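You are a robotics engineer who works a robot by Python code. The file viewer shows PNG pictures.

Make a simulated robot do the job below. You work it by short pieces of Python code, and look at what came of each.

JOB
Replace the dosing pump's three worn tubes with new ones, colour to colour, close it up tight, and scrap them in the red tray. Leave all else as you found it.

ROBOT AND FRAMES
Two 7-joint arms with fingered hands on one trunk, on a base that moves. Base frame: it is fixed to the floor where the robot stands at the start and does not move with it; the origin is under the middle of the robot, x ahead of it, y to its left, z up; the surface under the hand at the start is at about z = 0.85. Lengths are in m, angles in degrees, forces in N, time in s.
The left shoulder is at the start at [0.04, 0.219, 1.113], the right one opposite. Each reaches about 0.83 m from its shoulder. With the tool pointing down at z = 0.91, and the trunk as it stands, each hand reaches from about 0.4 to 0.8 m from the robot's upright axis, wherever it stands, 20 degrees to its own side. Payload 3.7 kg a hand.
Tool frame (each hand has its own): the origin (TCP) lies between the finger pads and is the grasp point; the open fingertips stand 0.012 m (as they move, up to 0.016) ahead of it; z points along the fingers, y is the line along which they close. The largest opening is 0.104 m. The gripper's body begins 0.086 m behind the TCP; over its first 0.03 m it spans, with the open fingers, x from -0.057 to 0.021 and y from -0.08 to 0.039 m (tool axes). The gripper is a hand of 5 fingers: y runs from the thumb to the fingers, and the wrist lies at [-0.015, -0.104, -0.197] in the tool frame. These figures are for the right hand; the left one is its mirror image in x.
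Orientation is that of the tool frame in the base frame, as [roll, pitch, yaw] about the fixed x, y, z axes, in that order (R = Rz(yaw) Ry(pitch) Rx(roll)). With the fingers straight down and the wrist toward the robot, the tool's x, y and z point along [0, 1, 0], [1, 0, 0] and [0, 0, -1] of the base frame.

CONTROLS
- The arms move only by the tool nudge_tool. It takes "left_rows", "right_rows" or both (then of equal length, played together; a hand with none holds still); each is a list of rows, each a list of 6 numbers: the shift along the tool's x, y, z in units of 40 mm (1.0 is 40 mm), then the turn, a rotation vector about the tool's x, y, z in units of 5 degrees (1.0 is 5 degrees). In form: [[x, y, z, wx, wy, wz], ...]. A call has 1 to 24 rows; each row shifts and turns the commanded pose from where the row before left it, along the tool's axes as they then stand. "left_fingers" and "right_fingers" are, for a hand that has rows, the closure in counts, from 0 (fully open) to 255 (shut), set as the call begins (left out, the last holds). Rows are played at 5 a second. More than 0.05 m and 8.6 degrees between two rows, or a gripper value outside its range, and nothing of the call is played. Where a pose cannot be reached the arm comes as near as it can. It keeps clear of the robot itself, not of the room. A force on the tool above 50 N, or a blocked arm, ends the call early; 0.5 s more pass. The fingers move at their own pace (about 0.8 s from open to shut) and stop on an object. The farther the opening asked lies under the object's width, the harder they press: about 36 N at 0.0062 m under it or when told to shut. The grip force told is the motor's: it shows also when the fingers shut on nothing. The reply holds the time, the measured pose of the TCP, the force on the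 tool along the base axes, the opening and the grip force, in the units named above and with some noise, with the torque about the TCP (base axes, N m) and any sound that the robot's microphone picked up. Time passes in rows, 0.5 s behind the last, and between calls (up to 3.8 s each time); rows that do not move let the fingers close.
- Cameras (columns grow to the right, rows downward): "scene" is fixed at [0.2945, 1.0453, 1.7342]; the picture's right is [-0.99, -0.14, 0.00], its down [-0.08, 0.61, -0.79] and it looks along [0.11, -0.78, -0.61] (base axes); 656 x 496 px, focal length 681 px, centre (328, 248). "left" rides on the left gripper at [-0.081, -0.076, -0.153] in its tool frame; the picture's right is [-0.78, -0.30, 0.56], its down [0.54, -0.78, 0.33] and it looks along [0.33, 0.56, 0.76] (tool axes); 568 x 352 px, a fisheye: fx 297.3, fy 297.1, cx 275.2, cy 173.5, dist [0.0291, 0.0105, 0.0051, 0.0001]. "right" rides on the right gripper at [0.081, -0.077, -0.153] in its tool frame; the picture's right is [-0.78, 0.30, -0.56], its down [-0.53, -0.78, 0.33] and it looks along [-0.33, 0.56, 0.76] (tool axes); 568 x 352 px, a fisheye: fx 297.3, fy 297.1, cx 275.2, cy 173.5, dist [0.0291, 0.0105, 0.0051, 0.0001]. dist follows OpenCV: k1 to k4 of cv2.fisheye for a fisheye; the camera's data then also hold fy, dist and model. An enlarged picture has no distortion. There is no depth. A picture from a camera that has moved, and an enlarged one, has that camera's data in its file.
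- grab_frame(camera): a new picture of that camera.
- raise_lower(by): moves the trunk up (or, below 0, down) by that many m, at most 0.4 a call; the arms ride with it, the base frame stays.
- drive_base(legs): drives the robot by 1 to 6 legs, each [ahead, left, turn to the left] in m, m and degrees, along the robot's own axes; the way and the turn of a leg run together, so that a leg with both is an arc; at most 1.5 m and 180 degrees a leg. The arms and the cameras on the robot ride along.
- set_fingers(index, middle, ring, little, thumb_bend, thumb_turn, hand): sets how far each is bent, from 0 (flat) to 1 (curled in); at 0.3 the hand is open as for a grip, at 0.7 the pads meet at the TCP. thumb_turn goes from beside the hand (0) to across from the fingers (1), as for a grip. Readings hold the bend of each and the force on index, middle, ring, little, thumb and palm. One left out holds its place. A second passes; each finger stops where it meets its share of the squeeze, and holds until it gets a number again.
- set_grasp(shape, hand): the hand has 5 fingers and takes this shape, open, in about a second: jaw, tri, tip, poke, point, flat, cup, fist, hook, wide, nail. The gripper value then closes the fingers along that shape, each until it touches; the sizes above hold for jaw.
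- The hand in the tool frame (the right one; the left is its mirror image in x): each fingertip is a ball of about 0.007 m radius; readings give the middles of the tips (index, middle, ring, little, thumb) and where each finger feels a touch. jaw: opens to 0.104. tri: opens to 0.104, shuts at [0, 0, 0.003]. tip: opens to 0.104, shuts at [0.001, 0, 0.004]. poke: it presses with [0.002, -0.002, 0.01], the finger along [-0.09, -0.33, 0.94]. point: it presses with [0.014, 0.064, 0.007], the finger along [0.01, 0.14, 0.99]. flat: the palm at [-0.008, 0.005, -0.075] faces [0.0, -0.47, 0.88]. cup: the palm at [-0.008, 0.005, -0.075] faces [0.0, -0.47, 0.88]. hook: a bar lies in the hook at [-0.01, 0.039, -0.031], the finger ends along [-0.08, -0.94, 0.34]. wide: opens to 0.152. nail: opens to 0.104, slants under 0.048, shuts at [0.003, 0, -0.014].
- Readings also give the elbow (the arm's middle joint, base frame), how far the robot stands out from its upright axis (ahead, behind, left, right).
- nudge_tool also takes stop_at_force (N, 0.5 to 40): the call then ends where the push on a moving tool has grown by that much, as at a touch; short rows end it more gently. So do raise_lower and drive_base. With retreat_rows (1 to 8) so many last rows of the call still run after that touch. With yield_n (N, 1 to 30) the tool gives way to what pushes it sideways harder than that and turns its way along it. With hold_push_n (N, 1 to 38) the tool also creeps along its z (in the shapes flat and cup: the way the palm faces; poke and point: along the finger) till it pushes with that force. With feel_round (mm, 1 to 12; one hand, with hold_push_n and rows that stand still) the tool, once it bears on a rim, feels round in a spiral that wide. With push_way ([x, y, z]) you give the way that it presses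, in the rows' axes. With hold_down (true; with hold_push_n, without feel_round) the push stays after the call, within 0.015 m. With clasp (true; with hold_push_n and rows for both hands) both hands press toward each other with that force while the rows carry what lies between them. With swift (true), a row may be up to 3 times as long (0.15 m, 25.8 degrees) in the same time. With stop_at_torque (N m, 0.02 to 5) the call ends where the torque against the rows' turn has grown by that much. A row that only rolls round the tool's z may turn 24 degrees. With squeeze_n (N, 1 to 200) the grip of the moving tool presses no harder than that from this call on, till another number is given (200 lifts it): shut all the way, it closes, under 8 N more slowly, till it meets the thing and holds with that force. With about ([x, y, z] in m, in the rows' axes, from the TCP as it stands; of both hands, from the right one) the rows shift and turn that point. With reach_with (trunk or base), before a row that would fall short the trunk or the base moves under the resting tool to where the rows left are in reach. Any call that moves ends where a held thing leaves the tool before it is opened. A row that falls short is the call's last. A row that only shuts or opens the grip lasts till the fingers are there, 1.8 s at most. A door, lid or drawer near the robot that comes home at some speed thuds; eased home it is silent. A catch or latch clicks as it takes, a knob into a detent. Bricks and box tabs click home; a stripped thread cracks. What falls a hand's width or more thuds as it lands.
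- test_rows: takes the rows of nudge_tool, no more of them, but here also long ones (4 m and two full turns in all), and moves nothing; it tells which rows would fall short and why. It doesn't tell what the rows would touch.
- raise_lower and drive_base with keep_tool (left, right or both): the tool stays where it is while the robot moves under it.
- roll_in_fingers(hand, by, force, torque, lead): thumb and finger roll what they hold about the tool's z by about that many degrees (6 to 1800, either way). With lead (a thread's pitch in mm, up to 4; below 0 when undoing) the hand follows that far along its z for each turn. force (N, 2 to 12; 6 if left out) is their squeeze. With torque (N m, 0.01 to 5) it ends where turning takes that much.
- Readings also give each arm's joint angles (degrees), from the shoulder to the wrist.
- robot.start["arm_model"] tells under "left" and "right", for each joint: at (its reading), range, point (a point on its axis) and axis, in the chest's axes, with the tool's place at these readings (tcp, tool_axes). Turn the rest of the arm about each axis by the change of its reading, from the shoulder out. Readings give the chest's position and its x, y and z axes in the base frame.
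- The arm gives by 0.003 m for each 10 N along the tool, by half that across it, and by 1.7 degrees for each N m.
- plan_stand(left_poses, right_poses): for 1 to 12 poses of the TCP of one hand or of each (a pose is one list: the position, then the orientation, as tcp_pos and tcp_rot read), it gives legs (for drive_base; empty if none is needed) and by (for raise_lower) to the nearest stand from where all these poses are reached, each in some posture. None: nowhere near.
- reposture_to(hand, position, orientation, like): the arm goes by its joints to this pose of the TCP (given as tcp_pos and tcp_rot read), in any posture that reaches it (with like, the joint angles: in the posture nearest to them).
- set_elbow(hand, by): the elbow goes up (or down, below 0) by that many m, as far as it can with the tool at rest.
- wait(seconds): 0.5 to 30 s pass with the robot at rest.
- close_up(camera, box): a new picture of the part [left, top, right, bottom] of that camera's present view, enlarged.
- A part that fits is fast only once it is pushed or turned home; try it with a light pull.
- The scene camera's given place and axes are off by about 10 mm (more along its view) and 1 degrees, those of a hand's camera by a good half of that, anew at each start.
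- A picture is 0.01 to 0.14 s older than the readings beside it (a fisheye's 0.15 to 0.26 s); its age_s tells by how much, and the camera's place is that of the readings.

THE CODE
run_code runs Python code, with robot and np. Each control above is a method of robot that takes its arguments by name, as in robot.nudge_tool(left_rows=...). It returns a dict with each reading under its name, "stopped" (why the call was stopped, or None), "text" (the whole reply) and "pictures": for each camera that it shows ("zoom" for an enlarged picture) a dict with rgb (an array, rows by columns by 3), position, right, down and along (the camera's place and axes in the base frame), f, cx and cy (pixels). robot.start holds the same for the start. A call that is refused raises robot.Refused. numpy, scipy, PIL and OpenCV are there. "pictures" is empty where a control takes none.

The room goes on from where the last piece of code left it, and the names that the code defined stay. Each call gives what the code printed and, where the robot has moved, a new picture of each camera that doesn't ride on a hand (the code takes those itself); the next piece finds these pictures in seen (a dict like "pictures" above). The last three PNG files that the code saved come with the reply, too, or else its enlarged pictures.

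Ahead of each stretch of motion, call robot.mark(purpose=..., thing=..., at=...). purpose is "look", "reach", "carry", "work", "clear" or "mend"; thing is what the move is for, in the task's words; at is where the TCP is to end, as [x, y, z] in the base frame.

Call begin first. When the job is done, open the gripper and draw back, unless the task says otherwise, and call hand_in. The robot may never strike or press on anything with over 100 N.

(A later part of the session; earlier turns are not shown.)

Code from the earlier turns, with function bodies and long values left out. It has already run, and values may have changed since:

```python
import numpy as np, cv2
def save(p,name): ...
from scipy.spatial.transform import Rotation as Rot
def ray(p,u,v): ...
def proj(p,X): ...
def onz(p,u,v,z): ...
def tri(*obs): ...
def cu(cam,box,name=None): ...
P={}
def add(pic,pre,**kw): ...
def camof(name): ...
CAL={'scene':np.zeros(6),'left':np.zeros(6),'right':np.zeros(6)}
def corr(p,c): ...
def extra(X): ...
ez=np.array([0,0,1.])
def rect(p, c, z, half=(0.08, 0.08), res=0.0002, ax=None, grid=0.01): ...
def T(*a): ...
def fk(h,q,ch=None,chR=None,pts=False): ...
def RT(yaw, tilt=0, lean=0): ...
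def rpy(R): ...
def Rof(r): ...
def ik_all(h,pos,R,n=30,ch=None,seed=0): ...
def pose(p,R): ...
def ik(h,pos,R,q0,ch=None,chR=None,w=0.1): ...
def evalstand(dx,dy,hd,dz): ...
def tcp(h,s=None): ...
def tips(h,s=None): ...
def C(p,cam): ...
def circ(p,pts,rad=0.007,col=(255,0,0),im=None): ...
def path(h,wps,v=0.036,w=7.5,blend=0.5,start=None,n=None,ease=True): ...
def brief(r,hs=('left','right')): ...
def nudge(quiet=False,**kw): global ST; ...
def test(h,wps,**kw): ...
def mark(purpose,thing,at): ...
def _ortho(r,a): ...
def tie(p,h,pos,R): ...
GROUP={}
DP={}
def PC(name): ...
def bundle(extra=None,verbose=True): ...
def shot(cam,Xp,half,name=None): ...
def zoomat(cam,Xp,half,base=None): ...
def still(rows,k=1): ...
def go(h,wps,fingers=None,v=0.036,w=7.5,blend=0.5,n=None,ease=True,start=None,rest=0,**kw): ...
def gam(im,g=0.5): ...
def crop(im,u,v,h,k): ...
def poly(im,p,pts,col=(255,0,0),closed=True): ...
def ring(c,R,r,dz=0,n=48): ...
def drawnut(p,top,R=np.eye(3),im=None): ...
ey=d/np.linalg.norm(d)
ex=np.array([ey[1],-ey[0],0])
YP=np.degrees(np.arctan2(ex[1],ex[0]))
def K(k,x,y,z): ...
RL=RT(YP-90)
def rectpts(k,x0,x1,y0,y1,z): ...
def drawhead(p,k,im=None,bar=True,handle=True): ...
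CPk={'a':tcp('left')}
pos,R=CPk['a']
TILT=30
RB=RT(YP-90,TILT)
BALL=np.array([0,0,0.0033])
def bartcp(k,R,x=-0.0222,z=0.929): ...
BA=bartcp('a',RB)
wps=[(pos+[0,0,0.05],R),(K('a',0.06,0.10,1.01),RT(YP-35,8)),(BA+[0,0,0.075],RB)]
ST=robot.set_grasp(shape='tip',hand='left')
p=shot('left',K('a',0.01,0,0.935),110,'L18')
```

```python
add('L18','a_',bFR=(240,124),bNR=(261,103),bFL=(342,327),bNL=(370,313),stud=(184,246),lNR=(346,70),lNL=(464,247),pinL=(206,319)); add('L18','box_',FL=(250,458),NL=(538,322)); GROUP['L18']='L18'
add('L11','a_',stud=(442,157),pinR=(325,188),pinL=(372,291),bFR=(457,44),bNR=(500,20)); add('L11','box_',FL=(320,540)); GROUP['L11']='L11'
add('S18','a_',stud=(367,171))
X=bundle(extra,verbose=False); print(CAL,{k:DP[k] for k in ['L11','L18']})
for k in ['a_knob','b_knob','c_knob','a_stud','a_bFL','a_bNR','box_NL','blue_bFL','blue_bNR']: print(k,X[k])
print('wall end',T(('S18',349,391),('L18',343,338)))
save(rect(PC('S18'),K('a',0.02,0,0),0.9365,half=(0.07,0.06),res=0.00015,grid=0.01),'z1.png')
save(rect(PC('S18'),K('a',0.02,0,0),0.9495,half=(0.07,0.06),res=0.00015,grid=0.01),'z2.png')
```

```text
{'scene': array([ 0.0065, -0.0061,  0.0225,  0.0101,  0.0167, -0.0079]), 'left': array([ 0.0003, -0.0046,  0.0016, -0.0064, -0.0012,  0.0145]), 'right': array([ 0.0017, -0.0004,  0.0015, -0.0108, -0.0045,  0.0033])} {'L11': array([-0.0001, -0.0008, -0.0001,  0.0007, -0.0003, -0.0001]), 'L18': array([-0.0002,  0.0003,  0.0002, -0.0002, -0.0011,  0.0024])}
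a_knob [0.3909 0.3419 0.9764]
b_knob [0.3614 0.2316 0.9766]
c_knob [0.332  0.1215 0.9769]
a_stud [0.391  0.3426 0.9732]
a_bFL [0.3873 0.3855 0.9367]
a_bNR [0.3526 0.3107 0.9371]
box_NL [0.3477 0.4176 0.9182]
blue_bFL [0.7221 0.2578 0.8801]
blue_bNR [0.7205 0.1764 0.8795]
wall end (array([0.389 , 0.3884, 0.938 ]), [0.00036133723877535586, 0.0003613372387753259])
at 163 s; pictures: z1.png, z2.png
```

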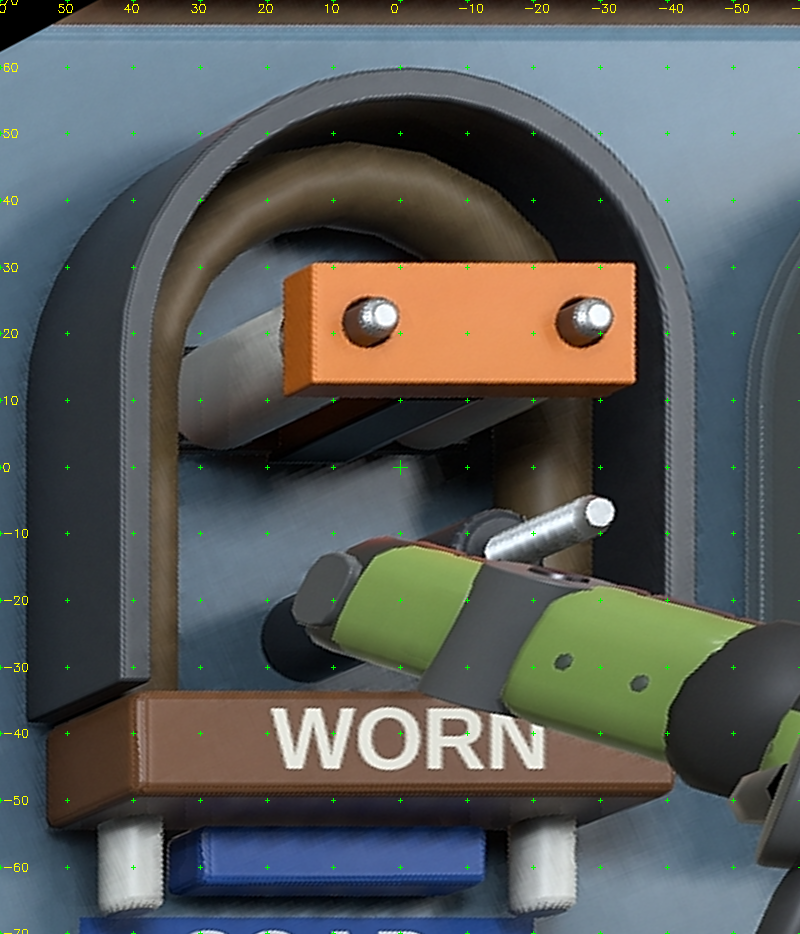

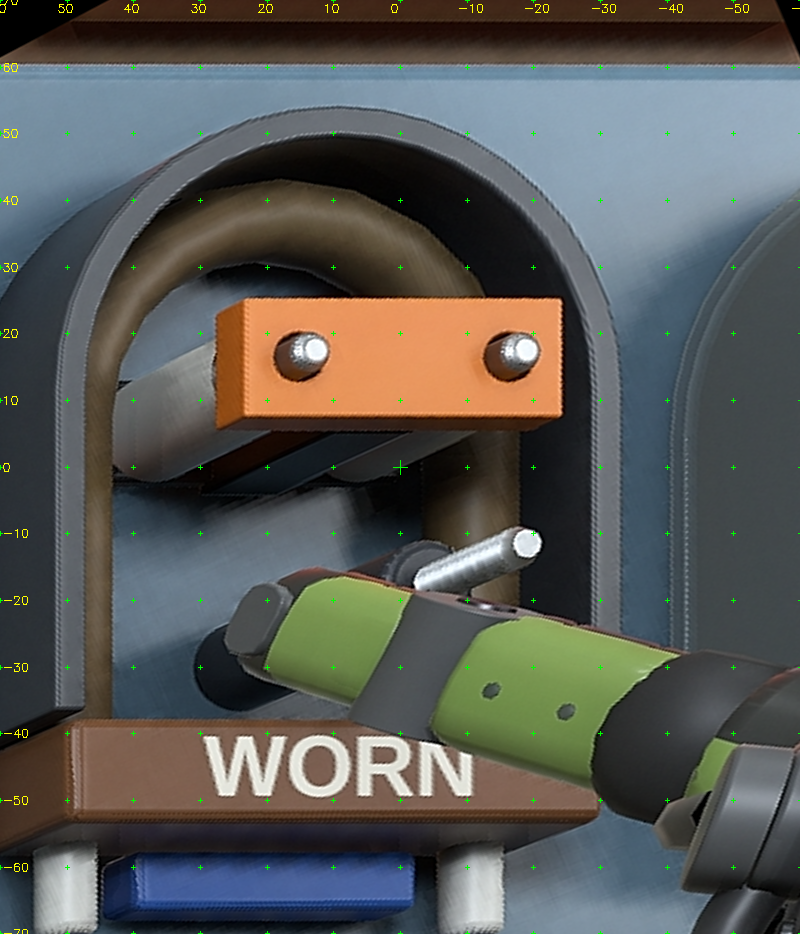

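```python
BA=bartcp('a',RB)+ey*0.0003
r=go('left',[(BA,RB)],fingers=22,v=0.02,stop_at_force=5,rest=1); print(r['left_fingertips'], BA)
p=shot('left',K('a',-0.01,0,0.935),110,'L19'); save(circ(p,tips('left'),im=drawhead(p,'a',handle=False)),'z1.png')
P['S19']=cu('scene',[245,340,365,430],'z2.png')
```

```text
>> left joints allow a turn about the tool's z of: [160.0, -100.0]
t=168.5 left [0.3678, 0.3482, 0.9343] [179.8, -30.3, -15.2] F [0.3, -0.5, -0.3] M [-0.01, 0.0, -0.01] open 0.0931 grip 0.2 ff [0.0, 0.0, 0.0, 0.0, 0.0, 0.0] q [-15.  74.  29. 114. 118. -80. -97.] chest z 1.1089
[[-0.0004, 0.054, 0.0039], [0.0091, -0.0032, -0.0468], [0.0241, -0.007, -0.0565], [0.036, -0.008, -0.0619], [-0.0004, -0.0553, 0.0028]] [0.3679 0.3484 0.9319]
at 169 s; pictures: scene, z1.png, z2.png
```

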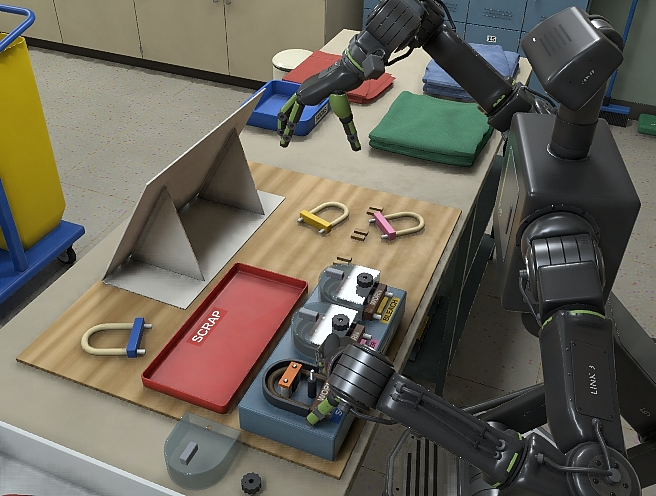

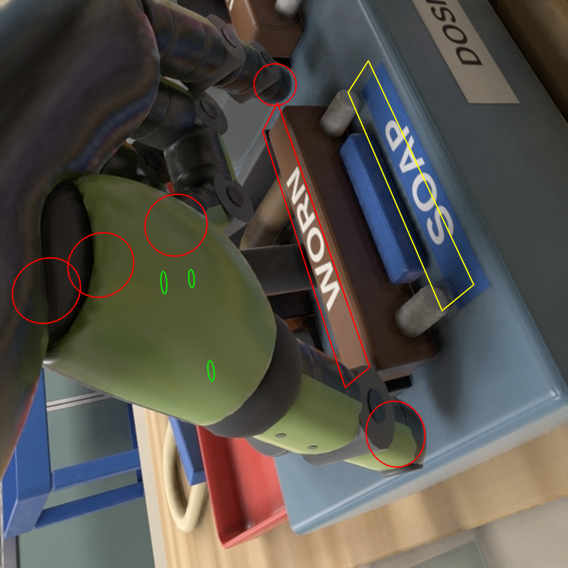

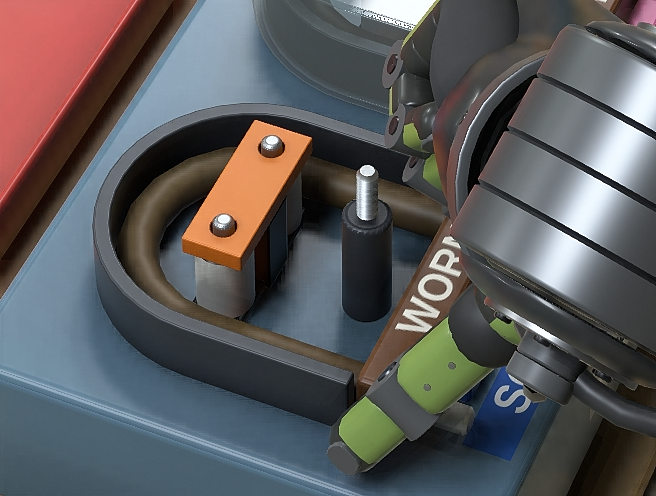

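```python
ST=robot.wait(seconds=0.5); brief(ST,['left'])
p=shot('left',K('a',-0.01,0,0.935),110,'L19'); save(circ(p,tips('left'),im=drawhead(p,'a',handle=False)),'z1.png')
pos,R=tcp('left'); print(R.T@(p['given']-pos))
P['S19']=cu('scene',[245,340,365,430]); save(circ(PC('S19'),tips('left')),'z2.png')
```

```text
t=169.0 left [0.3678, 0.348, 0.9345] [179.8, -30.3, -15.1] F [-0.6, 0.9, -0.5] M [-0.05, -0.02, -0.01] open 0.0931 grip 0.1 ff [0.1, 0.1, 0.0, 0.0, 0.0, 0.0] q [-15.  74.  29. 114. 118. -80. -97.] chest z 1.1089
[-0.0825 -0.0756 -0.1509]
at 169 s; pictures: scene, z1.png, z2.png
```

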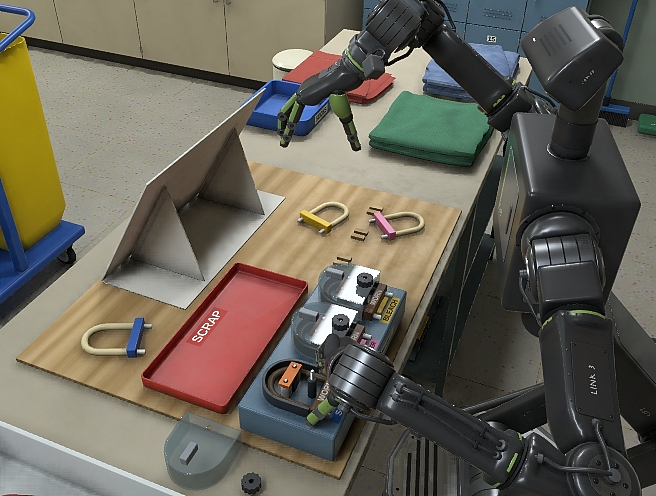

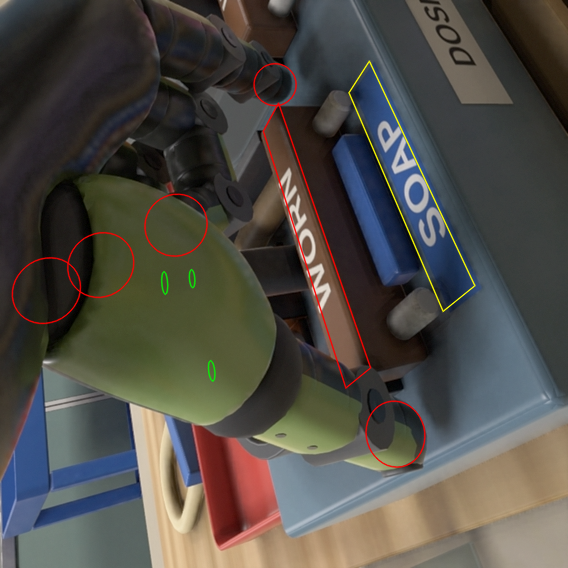

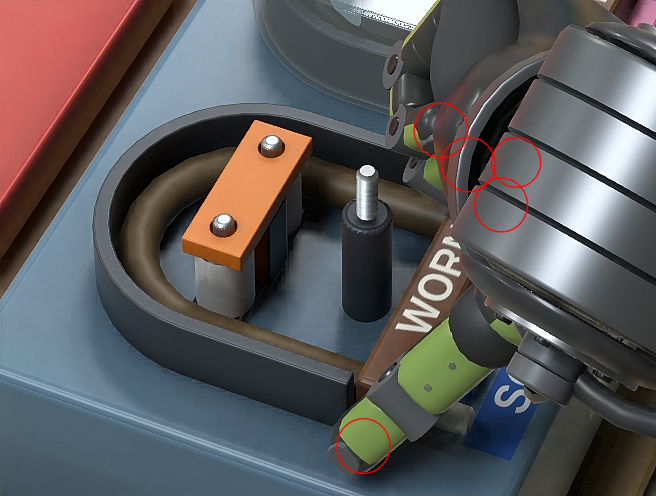

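```python
r=go('left',[(BA+[0,0,0.0003],RB)],n=2)
r=nudge(left_rows=[[0]*6]*2,left_fingers=255,squeeze_n=15); print(r['left_fingertips']); print([l for l in r['text'].split('\n') if 'touch' in l])
WG={'a':tcp('left')}
p=shot('left',K('a',-0.01,0,0.935),110,'L20'); save(circ(p,tips('left'),im=drawhead(p,'a',handle=False)),'z1.png')
P['S20']=cu('scene',[245,340,365,430]); save(circ(PC('S20'),tips('left')),'z2.png')
```

```text
>> left joints allow a turn about the tool's z of: [160.0, -100.0]
t=169.7 left [0.3679, 0.3485, 0.9309] [-179.8, -29.9, -14.9] F [0.9, 0.3, -0.8] M [-0.01, -0.06, -0.01] open 0.0931 grip 0.0 ff [0.0, 0.1, 0.0, 0.0, 0.0, 0.0] q [-16.  74.  28. 114. 117. -79. -97.] chest z 1.1089
>> left joints allow a turn about the tool's z of: [160.0, -100.0]
t=171.4 left [0.3677, 0.3483, 0.9309] [-179.9, -29.9, -14.9] F [-0.2, -0.4, 0.4] M [0.03, -0.01, -0.03] open 0.0774 grip 14.9 ff [14.7, 0.0, 0.0, 0.1, 14.5, 0.0] q [-16.  74.  28. 114. 117. -79. -97.] chest z 1.1089
[[-0.0002, 0.0443, 0.0042], [0.0092, -0.003, -0.0553], [0.025, -0.0068, -0.0624], [0.0357, -0.009, -0.0675], [0.0001, -0.0465, 0.0026]]
['left_touch: [[-0.0004, 0.0398, 0.0042], -, -, -, [0.0, -0.0418, 0.0022]]']
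at 171 s; pictures: scene, z1.png, z2.png
```

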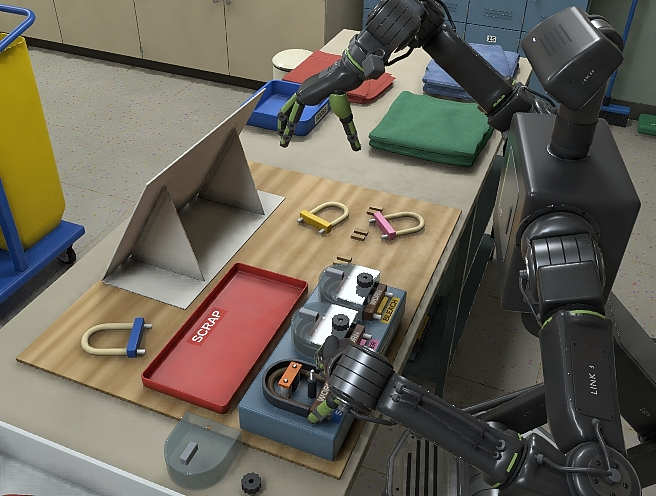

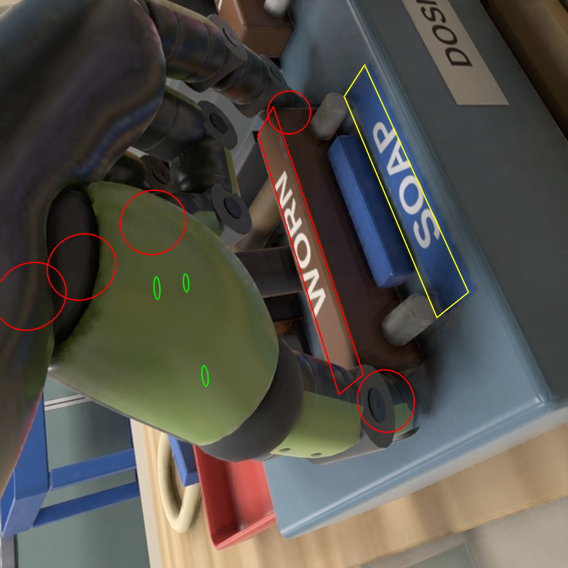

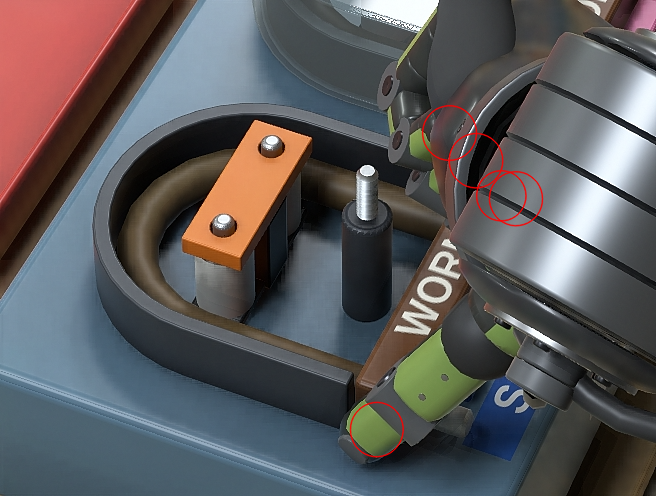

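```python
pos,R=WG['a']
TRAY=(X['tray_FL']+X['tray_NL']+X['tray_FR']+X['tray_NR'])/4; print(TRAY,[np.round(1000*np.array([ex,ey,ez])@(X['tray_'+k]-K('a',0,0,0))) for k in ['FL','NL','FR','NR']])
mark('carry','worn soap tube',pos+[0,0,0.07])
r=go('left',[(pos+[0,0,0.07],R)],v=0.012,stop_at_force=10,rest=1); print(r['left_fingertips'])
p=shot('left',tcp('left')[0]+ex*0.01,120,'L21'); save(p,'z1.png')
P['S21']=cu('scene',[235,310,375,416],'z2.png')
```

```text
[0.5598 0.1794 0.8827] [array([282.,  47., 883.]), array([129.,  49., 883.]), array([ 282., -276.,  883.]), array([ 127., -275.,  883.])]
>> left joints allow a turn about the tool's z of: [120.0, -90.0]
t=174.7 left [0.3674, 0.3484, 0.9992] [-179.8, -29.9, -15.0] F [0.5, -1.0, -0.3] M [0.01, 0.04, 0.0] open 0.0773 grip 15.7 ff [14.5, 0.0, 0.1, 0.0, 14.5, 0.0] q [-10.  80.  32. 112. 124. -83. -91.] chest z 1.1089
[[-0.0002, 0.0443, 0.0042], [0.0091, -0.002, -0.059], [0.0253, -0.0051, -0.0646], [0.0371, -0.0065, -0.07], [0.0001, -0.0465, 0.0026]]
at 175 s; pictures: scene, z1.png, z2.png
```

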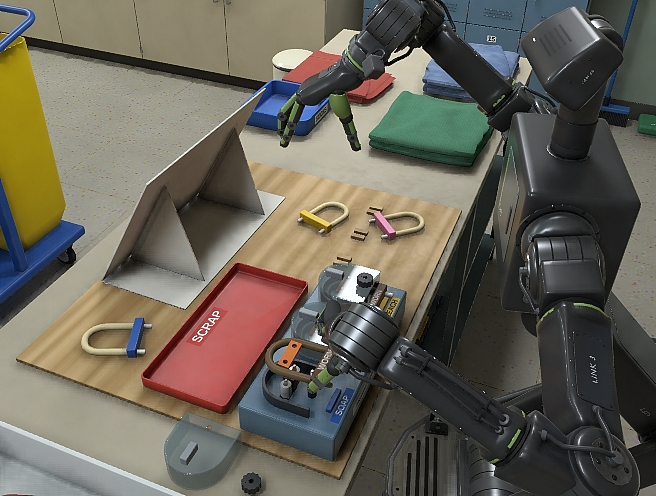

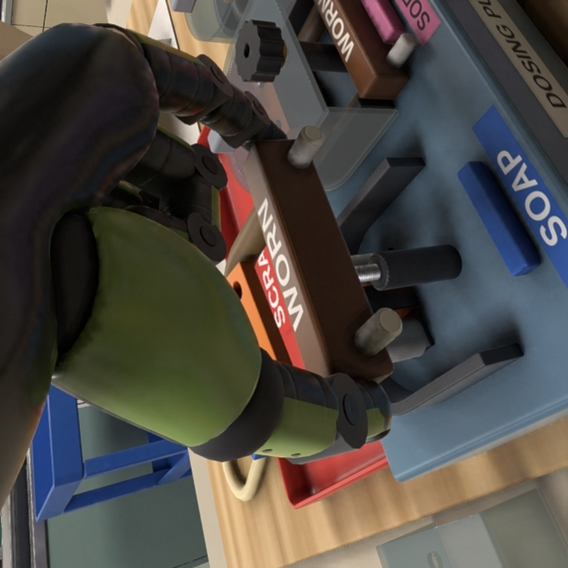

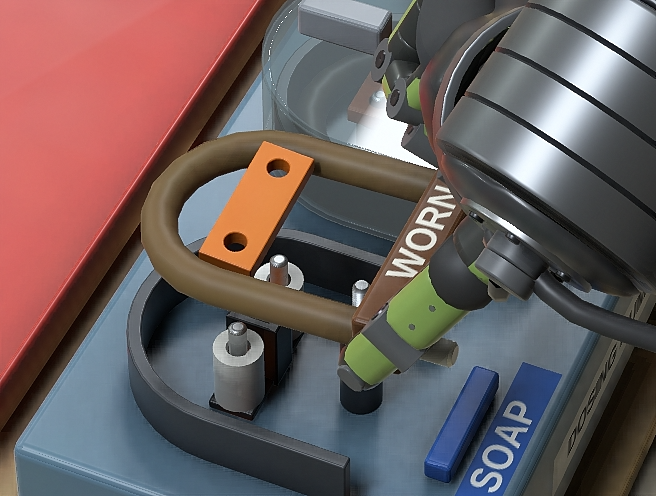

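```python
ST=robot.wait(seconds=0.5); brief(ST,['left'])
P['S22']=cu('scene',[255,325,335,386],'z1.png')
P['R22']=tie(cu('right',[0,85,70,190],'z2.png'),'right',*tcp('right'))
p=shot('left',tcp('left')[0]+ex*0.04,60,'L22'); save(gam(p['rgb'],0.7),'z3.png')
```

```text
t=175.2 left [0.3674, 0.3483, 0.9992] [-179.8, -29.9, -15.0] F [0.0, 0.3, -1.0] M [0.02, 0.06, 0.01] open 0.0773 grip 15.4 ff [14.4, 0.1, 0.1, 0.0, 14.4, 0.0] q [-10.  80.  32. 112. 124. -83. -91.] chest z 1.1089
at 175 s; pictures: scene, z1.png, z2.png, z3.png
```

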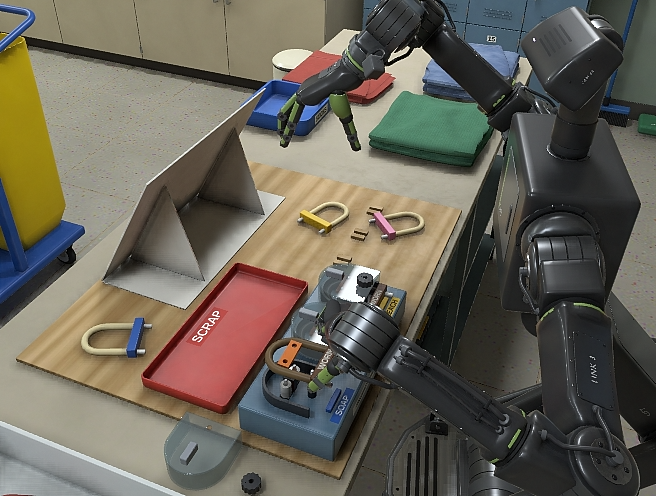

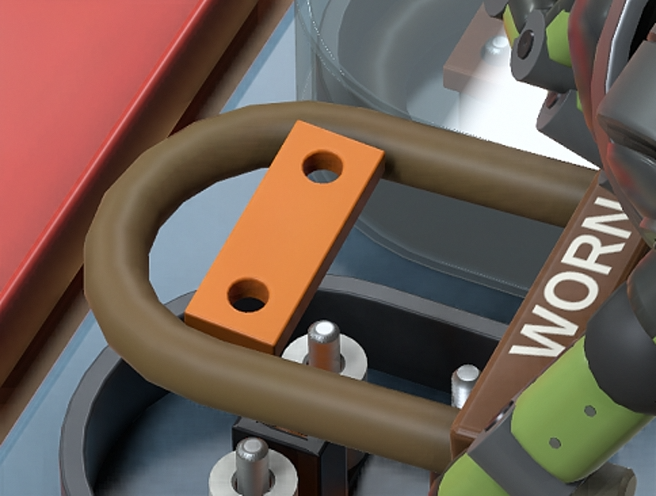

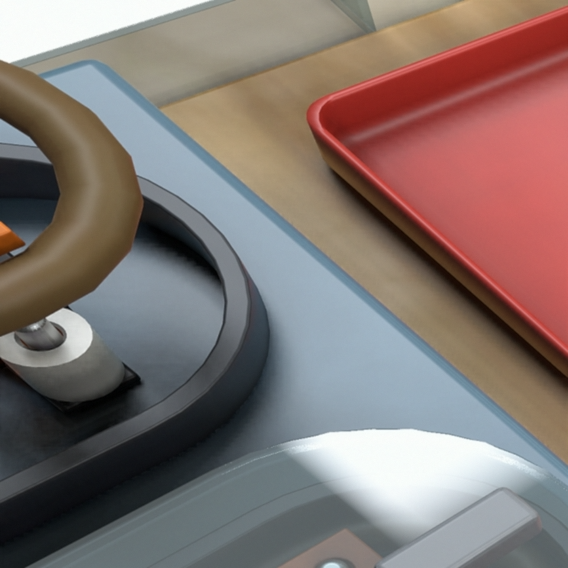

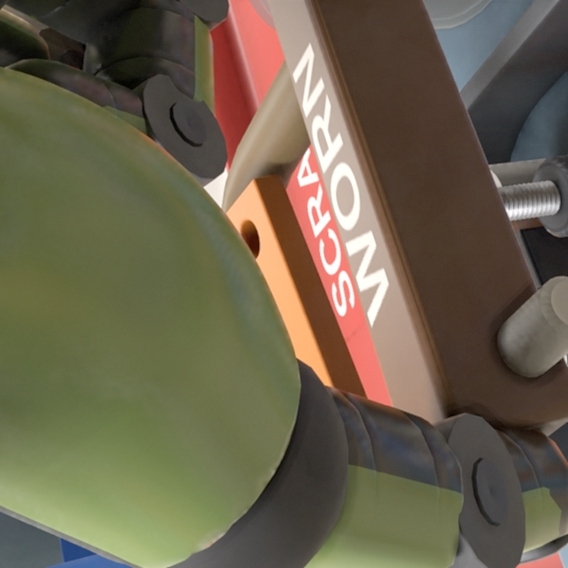

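```python
print('hole R',T(('S22',323,166),('L22',250,238)))
zz=T(('S22',323,166),('L22',250,238))[0]; 
def PK(k,Xp): return np.round(1000*np.array([ex,ey,ez])@(Xp-K(k,0,0,0)),1)
print(PK('a',zz)); print('corner NR',PK('a',T(('S22',385,152),('L22',254,178))[0]))
print([PK('a',onz(PC('S22'),u,v,zz[2])) for u,v in [(323,166),(248,294),(299,120),(385,152),(275,349),(186,313)]])
def tubepts():
    L={}
    L['top']=np.array([[-.00725,-.0405,.0185],[.00725,-.0405,.0185],[.00725,.0405,.0185],[-.00725,.0405,.0185]])
    L['near']=np.array([[-.00725,-.0405,.0185],[-.00725,.0405,.0185],[-.00725,.0405,0],[-.00725,-.0405,0]])
    t=np.linspace(-np.pi/2,np.pi/2,13)
    L['axis']=np.vstack([[[.00725,-.031,.006]],np.stack([.058+.031*np.cos(t),.031*np.sin(t),0*t+.006],1),[[.00725,.031,.006]]])
    return L
TP=tubepts()
def drawtube(p,o,R,im=None):
    im=gam(p['rgb'],0.8) if im is None else im
    poly(im,p,o+TP['top']@R.T); poly(im,p,o+TP['near']@R.T,(255,128,0))
    ax=o+TP['axis']@R.T; v=ax-p['position']; tg=np.gradient(ax,axis=0); nn=np.cross(v,tg); nn/=np.linalg.norm(nn,axis=1)[:,None]
    poly(im,p,ax+0.0058*nn,(0,255,0),False); poly(im,p,ax-0.0058*nn,(0,255,0),False)
    for s in (-1,1):
        t=np.linspace(0,2*np.pi,20); poly(im,p,o+np.stack([0*t-.0222,s*.031+.0038*np.cos(t),.006+.0038*np.sin(t)],1)@R.T,(0,255,255))
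    return im
RPm=np.stack([ex,ey,ez],1)
o0=K('a',-0.0217,0,0.9183)
save(drawtube(PC('S18'),o0,RPm),'z1.png')
p=shot('left',tcp('left')[0]+ex*0.0,110,'L23')
piv=tcp('left')[0]+tcp('left')[1]@BALL; lift=tcp('left')[0]-WG['a'][0]
def pivoted(a):
    Rr=Rot.from_rotvec(ey*np.radians(a)).as_matrix(); return piv+Rr@(o0+lift-piv),Rr@RPm
save(drawtube(PC('S22'),*pivoted(8)),'z2.png'); save(drawtube(p,*pivoted(8)),'z3.png')
```

```text
hole R (array([0.4214, 0.3175, 0.9961]), [0.0001529011607138885, 0.00015290116071392155])
[ 35.8 -15.8 996.1]
corner NR [ 26.8 -23.4 996.2]
[array([ 35.8, -15.5, 996.1]), array([ 34.9,  18.5, 996.1]), array([ 44.7, -24.5, 996.1]), array([ 26.8, -23.3, 996.1]), array([ 24.9,  28.5, 996.1]), array([ 43. ,  26.9, 996.1])]
at 175 s; pictures: z1.png, z2.png, z3.png
```

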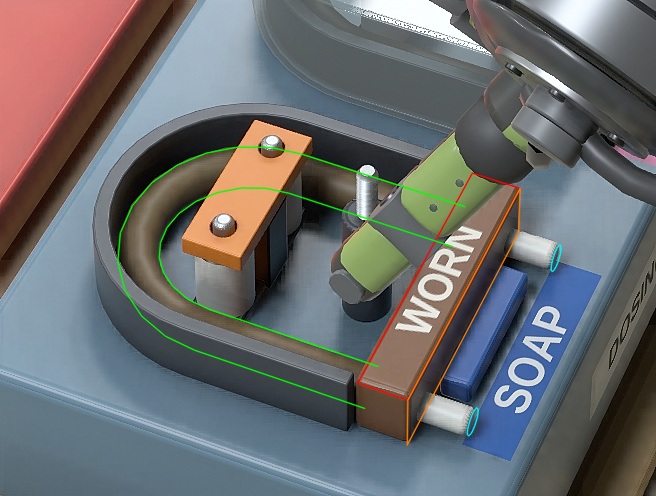

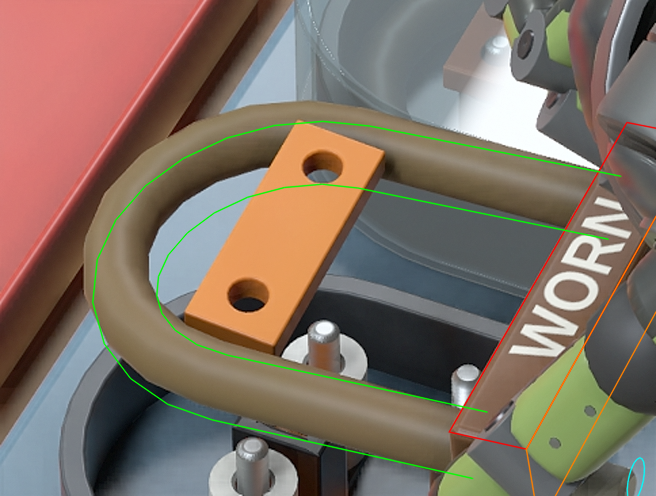

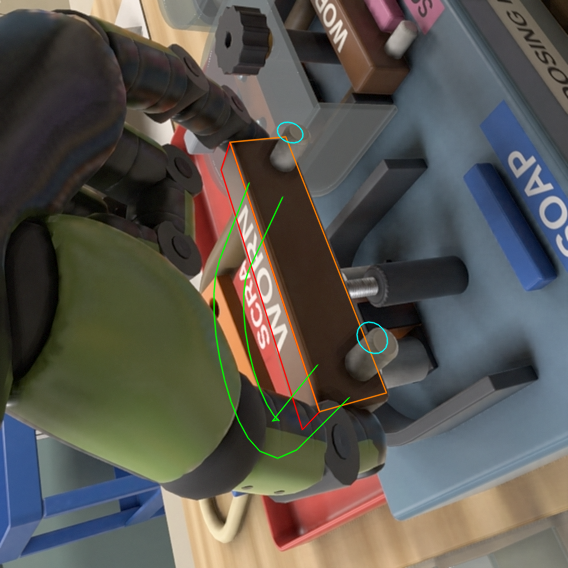

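```python
pos,R=WG['a']
mark('mend','rotor plate of the soap head',pos)
r=go('left',[(pos+[0.0003,0,0.0215],R)],v=0.004,stop_at_force=3)
ST=robot.wait(seconds=0.5); brief(ST,['left'])
P['S24']=cu('scene',[255,340,335,401],'z1.png')
```

```text
>> left joints allow a turn about the tool's z of: [130.0, -100.0]
t=178.2 left [0.3685, 0.3488, 0.9549] [-179.8, -29.9, -15.0] F [-0.7, 0.2, -0.8] M [-0.01, -0.01, -0.04] open 0.0773 grip 15.0 ff [14.4, 0.1, 0.0, 0.0, 14.3, 0.0] q [-15.  77.  31. 113. 120. -80. -95.] chest z 1.1071
t=178.7 left [0.3685, 0.3488, 0.9549] [-179.8, -29.9, -15.0] F [0.1, -0.4, 0.2] M [0.01, -0.01, -0.03] open 0.0773 grip 14.7 ff [14.5, 0.0, 0.0, 0.0, 14.2, 0.0] q [-15.  77.  31. 113. 120. -80. -95.] chest z 1.1071
at 179 s; pictures: scene, z1.png
```

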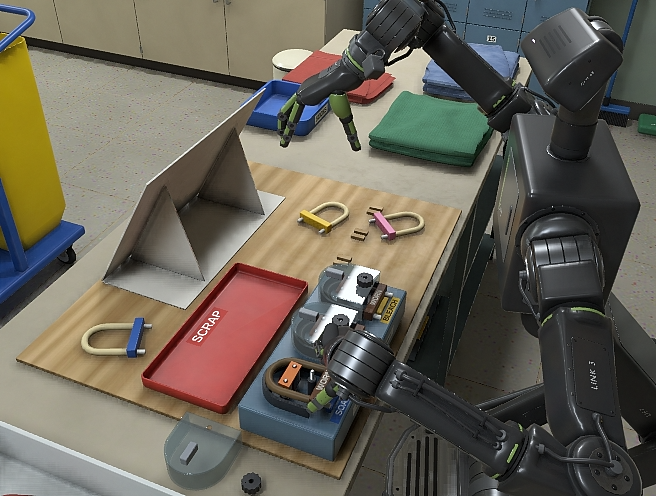

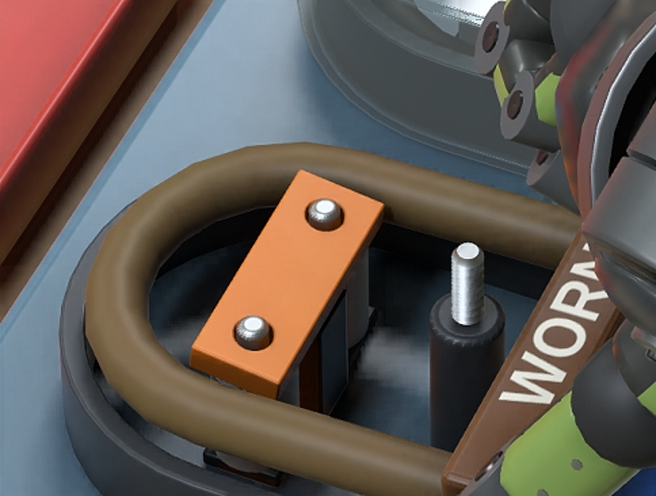

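```python
pos,R=WG['a']
r=go('left',[(pos+[0,0,-0.001],R)],v=0.004,stop_at_force=4)
r=nudge(left_rows=[[0]*6],left_fingers=25)
P['S25']=cu('scene',[245,340,365,430],'z1.png')
PLZ=0.9505
PA=K('a',0.0364,0.0003,PLZ)
mark('reach','rotor plate of the soap head',PA)
pos,R=tcp('left')
r=go('left',[(pos+[0,0,0.035],R),(PA+[-0.012,0.003,0.035],RT(YP-90,8)),(PA+[0,0,0.022],RL)],rest=2,v=0.025,w=6)
p=shot('left',PA,80,'L26')
def drawplate(p,c,R=None,im=None):
    R=RPm if R is None else R
    im=gam(p['rgb'],0.8) if im is None else im
    q=np.array([[-.009,-.024,0],[.009,-.024,0],[.009,.024,0],[-.009,.024,0]])
    poly(im,p,c+q@R.T,(0,0,255)); poly(im,p,c+(q-[0,0,0.0052])@R.T,(0,160,255))
    for s in (-1,1): poly(im,p,ring(c+R@[0,s*0.0158,0],R,0.0036),(0,255,0))
    return im
save(circ(p,tips('left'),im=drawplate(p,K('a',0.0364,0.0003,0.9496))),'z2.png')
```

```text
STOPPED: stopped in row 4 (left hand): the force on the tool changed by as much as was asked; the commanded pose now lies on the row's line, as far along as the tool got
>> left joints allow a turn about the tool's z of: [130.0, -100.0]
>> stopped in row 4 (left hand): the force on the tool changed by as much as was asked; the commanded pose now lies on the row's line, as far along as the tool got
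t=180.1 left [0.3695, 0.3472, 0.9493] [-179.9, -29.9, -14.9] F [1.0, -0.2, -0.5] M [0.02, 0.02, -0.01] open 0.0769 grip 15.1 ff [14.5, 0.0, 0.0, 0.1, 14.5, 0.0] q [-15.  77.  30. 113. 120. -79. -96.] chest z 1.107
>> left joints allow a turn about the tool's z of: [130.0, -100.0]
t=181.4 left [0.3697, 0.3472, 0.9498] [-179.8, -29.9, -15.0] F [0.3, 0.5, 0.4] M [-0.01, -0.01, 0.0] open 0.094 grip 0.0 ff [0.0, 0.1, 0.0, 0.0, 0.0, 0.0] q [-15.  77.  30. 113. 120. -79. -96.] chest z 1.1071
>> left joints allow a turn about the tool's z of: [100.0, -90.0]
t=183.7 left [0.4255, 0.3334, 0.9728] [-179.9, 0.2, -14.9] F [0.6, 0.0, -0.5] M [0.01, 0.02, 0.0] open 0.0937 grip 0.0 ff [0.0, 0.0, 0.0, 0.1, 0.1, 0.0] q [ -44.  124.   32.   84.  154.  -81. -100.] chest z 1.1073
at 184 s; pictures: scene, z1.png, z2.png
```

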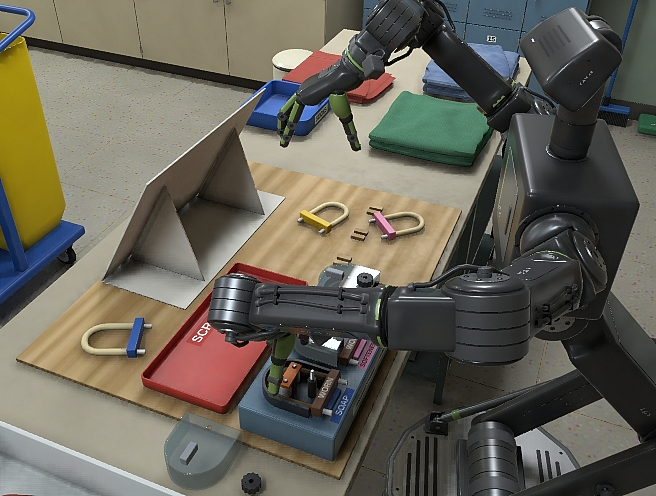

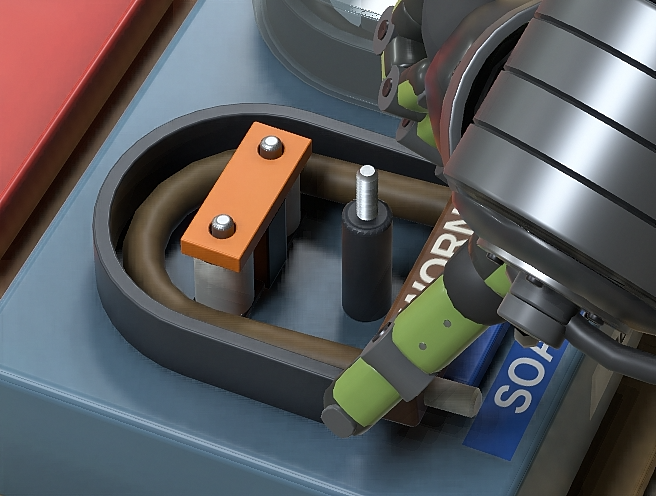

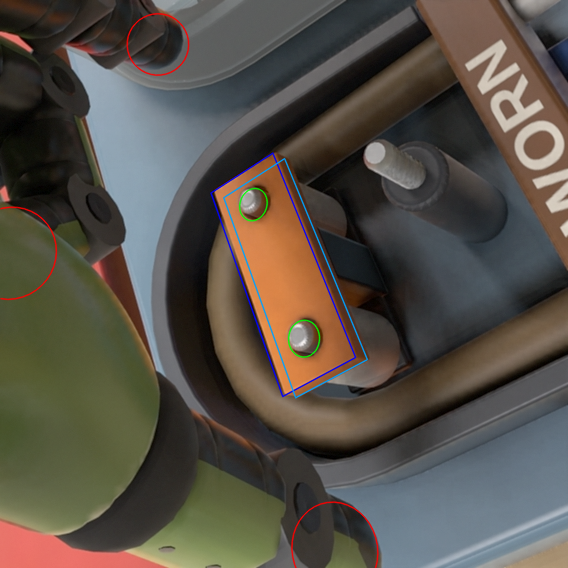

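```python
r=go('left',[(PA,RL)],fingers=116,v=0.006,rest=2); print(PA,r['left_fingertips'])
p=shot('left',PA,70,'L27'); save(circ(p,tips('left'),im=drawplate(p,K('a',0.0364,0.0003,0.9496))),'z1.png')
P['S27']=cu('scene',[245,340,365,430]); save(circ(PC('S27'),tips('left')),'z2.png')
```

```text
>> left joints allow a turn about the tool's z of: [100.0, -90.0]
t=185.4 left [0.4268, 0.3338, 0.9487] [-179.9, 0.1, -14.9] F [0.1, 0.4, 0.4] M [0.0, 0.02, 0.01] open 0.0563 grip 0.0 ff [0.0, 0.1, 0.0, 0.0, 0.0, 0.0] q [ -47.  124.   32.   85.  153.  -78. -101.] chest z 1.1073
[0.4261 0.3329 0.9505] [[-0.0003, 0.0348, 0.0047], [0.009, -0.0041, -0.0461], [0.0249, -0.0072, -0.0544], [0.0356, -0.008, -0.0611], [-0.0002, -0.0368, 0.0027]]
at 185 s; pictures: scene, z1.png, z2.png
```

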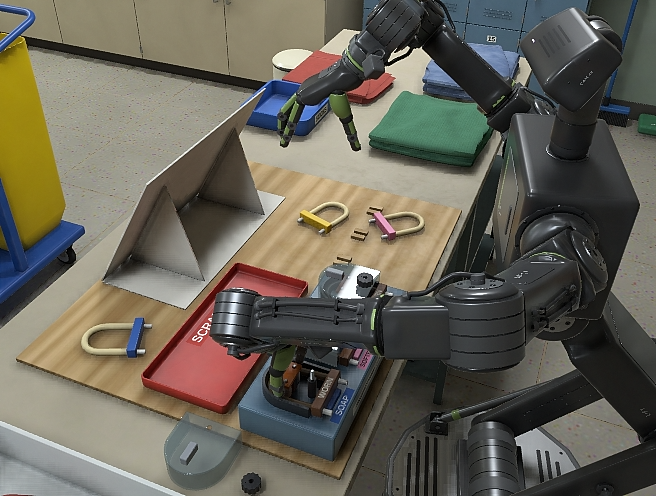

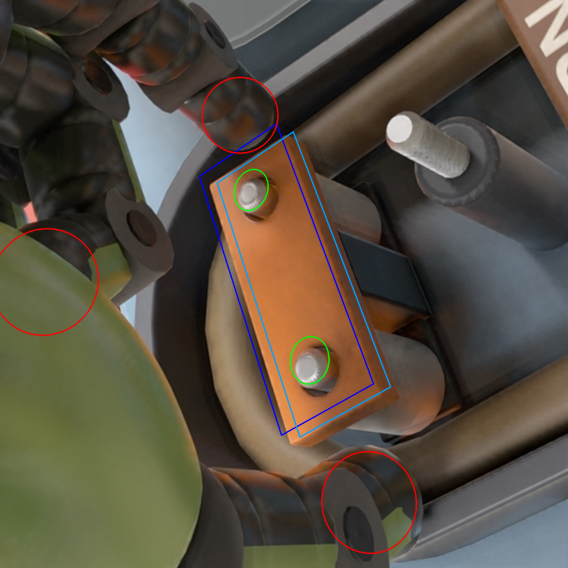

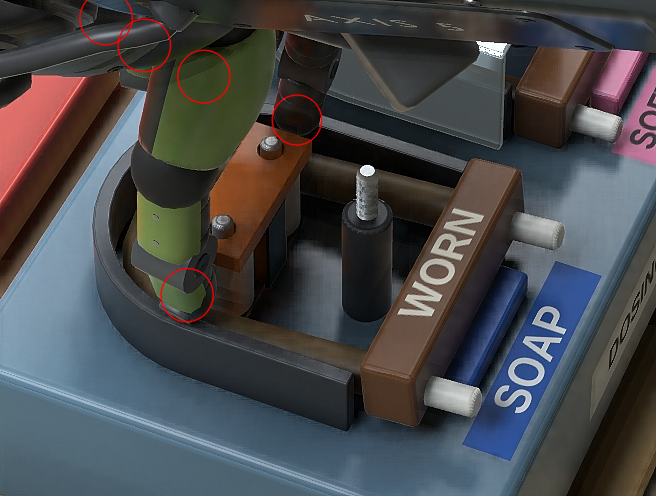

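```python
def pose_err(name,obs):
    # translation of the camera (base frame) that best explains known points
    p=C(P[name],camof(name)); A=[];b=[]
    for Xp,(u,v) in obs:
        o,d=ray(p,u,v); M=np.eye(3)-np.outer(d,d); A.append(M); b.append(M@(Xp-o))
    A=np.vstack(A+[np.eye(3)*0.15]); b=np.concatenate(b+[np.zeros(3)]); t=np.linalg.lstsq(A,b,rcond=None)[0]
    return t
for n,obs in [('L27',[(X['a_stud'],(401,128)),(X['a_pinR'],(248,194)),(X['a_pinL'],(307,369))]),('L26',[(X['a_stud'],(374,154)),(X['a_pinR'],(249,203)),(X['a_pinL'],(301,339))]),
              ('L11',[(X['a_stud'],(442,157)),(X['a_pinR'],(325,188)),(X['a_pinL'],(372,291))]),('L12',[(X['a_pinR'],(400,157)),(X['a_pinL'],(469,321))]),('L3c',[(X['a_knob'],(249,265)),(X['a_pinR'],(157,300)),(X['a_bFR'],(352,91))]),
              ('L4',[(X['a_pinL'],(446,108)),(X['a_pinR'],(525,266))]),('L7',[(X['a_stud'],(322,277)),(X['a_pinL'],(555,259)),(X['a_pinR'],(519,427))]),('L18',[(X['a_stud'],(184,246)),(X['a_bFR'],(240,124)),(X['a_bNL'],(370,313))])]:
    M=np.stack([P[n]['right'],P[n]['down'],P[n]['along']],1)
    print(n,'needed',np.round(1000*M.T@pose_err(n,obs),1),'given-tied',np.round(1000*M.T@(P[n]['given']-P[n]['position']),1))
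```

```text
L27 needed [-1.2 -1.2  2.2] given-tied [-1.6  0.8  0. ]
L26 needed [-0.5  0.2  1.8] given-tied [0.3 1.7 1. ]
L11 needed [ 0.2 -0.8  0.1] given-tied [-1.  -0.7 -1. ]
L12 needed [0.3 0.7 0.6] given-tied [-0.7 -0.1 -1.4]
L3c needed [-0.3 -0.7 -1.3] given-tied [ 0.7  1.8 -1.6]
L4 needed [ 0.4 -0.9 -0.4] given-tied [-1.2 -2.  -1.1]
L7 needed [ 0.8 -0.8  0.1] given-tied [ 0.5 -1.4  1. ]
L18 needed [0.4 0.6 1.8] given-tied [ 0.9 -1.2 -0.8]
at 185 s; pictures: none, as the robot has not moved
```

```python
pos,R=tcp('left')
r=go('left',[(pos+[-0.0004,0,0.0015],R)],n=1)
r=nudge(left_rows=[[0]*6]*2,left_fingers=255,squeeze_n=8); print([l for l in r['text'].split('\n') if 'touch' in l])
PG={'a':tcp('left')}
p=shot('left',PA,70,'L28'); save(circ(p,tips('left'),im=drawplate(p,K('a',0.0364,0.0003,0.9496))),'z1.png')
pos,R=PG['a']
if 0.043<r['left_opening']<0.051:
    mark('carry','rotor plate of the soap head',pos+[0,0,0.03])
    r=go('left',[(pos+[0,0,0.03],R)],v=0.008,stop_at_force=5)
    p=shot('left',tcp('left')[0]+[0,0,-0.01],70,'L29'); save(p,'z2.png')
    P['S29']=cu('scene',[245,330,365,420],'z3.png')
```

```text
>> left joints allow a turn about the tool's z of: [100.0, -90.0]
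t=185.9 left [0.4263, 0.3335, 0.9502] [-179.8, 0.1, -14.9] F [-1.1, -0.4, -0.7] M [0.0, 0.0, 0.02] open 0.0563 grip 0.0 ff [0.0, 0.0, 0.1, 0.0, 0.0, 0.0] q [ -46.  124.   32.   85.  153.  -78. -101.] chest z 1.1073
>> left joints allow a turn about the tool's z of: [100.0, -90.0]
t=187.4 left [0.4263, 0.3335, 0.9501] [-179.9, 0.1, -14.9] F [1.1, -0.2, -0.3] M [-0.01, -0.01, 0.03] open 0.0428 grip 8.2 ff [7.5, 0.0, 0.0, 0.0, 7.4, 0.0] q [ -46.  124.   32.   85.  153.  -78. -101.] chest z 1.1073
['left_touch: [[0.0005, 0.0238, 0.0038], -, -, -, [-0.0001, -0.0243, 0.0033]]']
at 187 s; pictures: scene, z1.png
```

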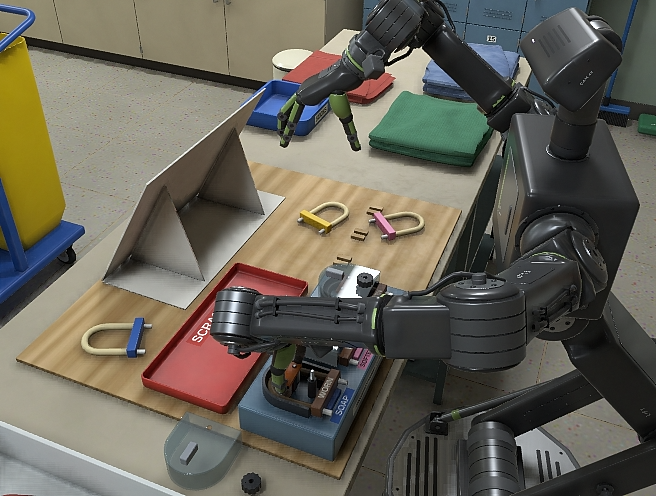

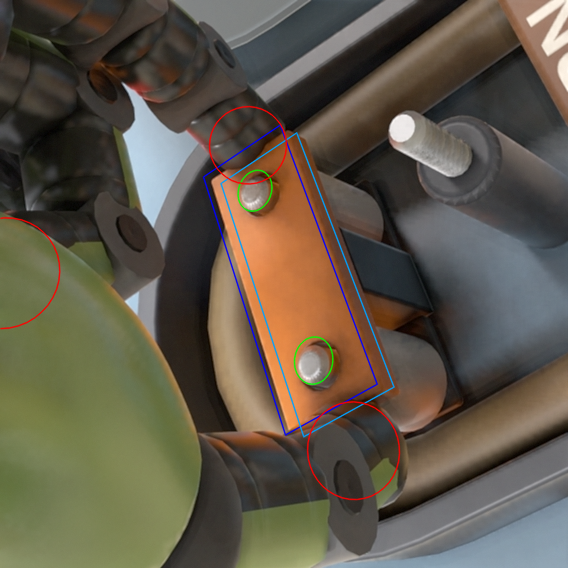

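```python
pos,R=PG['a']
mark('carry','rotor plate of the soap head',pos+[0,0,0.045])
r=go('left',[(pos+[0,0,0.045],R)],v=0.012,stop_at_force=5)
p=shot('left',tcp('left')[0]+[0,0,-0.01],70,'L29'); save(p,'z2.png')
P['S29']=cu('scene',[245,330,365,420],'z3.png')
pr=C(P['R_rest2'],'right')
cs=[onz(pr,u,v,0.872) for u,v in [(286,159),(393,252),(307,380),(192,289)]]; REST={1:np.mean(cs,0)}; print(REST,[PK('a',c) for c in cs])
RESTP=REST[1]+[0,0,0.0062]
q=np.array(ST['left_joint angles'])
for t in [0.25,0.5,0.75,1]:
    pp=pos+(RESTP-pos)*t; pp[2]=1.0 if t<1 else RESTP[2]
    q,e,m=ik('left',pp,RL,q); _,_,J=fk('left',q,pts=True); print(np.round(q),round(m),J[3],J[5])
```

```text
>> left joints allow a turn about the tool's z of: [90.0, -100.0]
t=189.7 left [0.4266, 0.3335, 0.9958] [-179.9, 0.1, -14.9] F [0.3, -0.3, -0.4] M [0.01, 0.0, -0.01] open 0.0427 grip 7.4 ff [7.7, 0.0, 0.1, 0.1, 7.7, 0.0] q [-43. 124.  36.  83. 152. -84. -97.] chest z 1.1075
{1: array([ 0.3883, -0.0566,  0.872 ])} [array([ 114.6, -370.1,  872. ]), array([ 114.7, -401.5,  872. ]), array([  86. , -401.3,  872. ]), array([  85.1, -370. ,  872. ])]
[-50. 126.  50.  95. 148. -74. -82.] 16 [0.1995 0.4677 1.2293] [0.4582 0.333  1.1974]
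[-55. 134.  58. 101. 147. -64. -69.] 11 [0.2369 0.4346 1.2373] [0.4487 0.2355 1.1973]
[-61. 146.  67. 102. 143. -56. -56.] 1 [0.2816 0.3821 1.2382] [0.4392 0.1379 1.1973]
[-66. 147.  54. 118. 134. -15. -55.] 0 [0.2951 0.3784 1.2138] [0.3743 0.1319 1.0757]
at 190 s; pictures: scene, z2.png, z3.png
```

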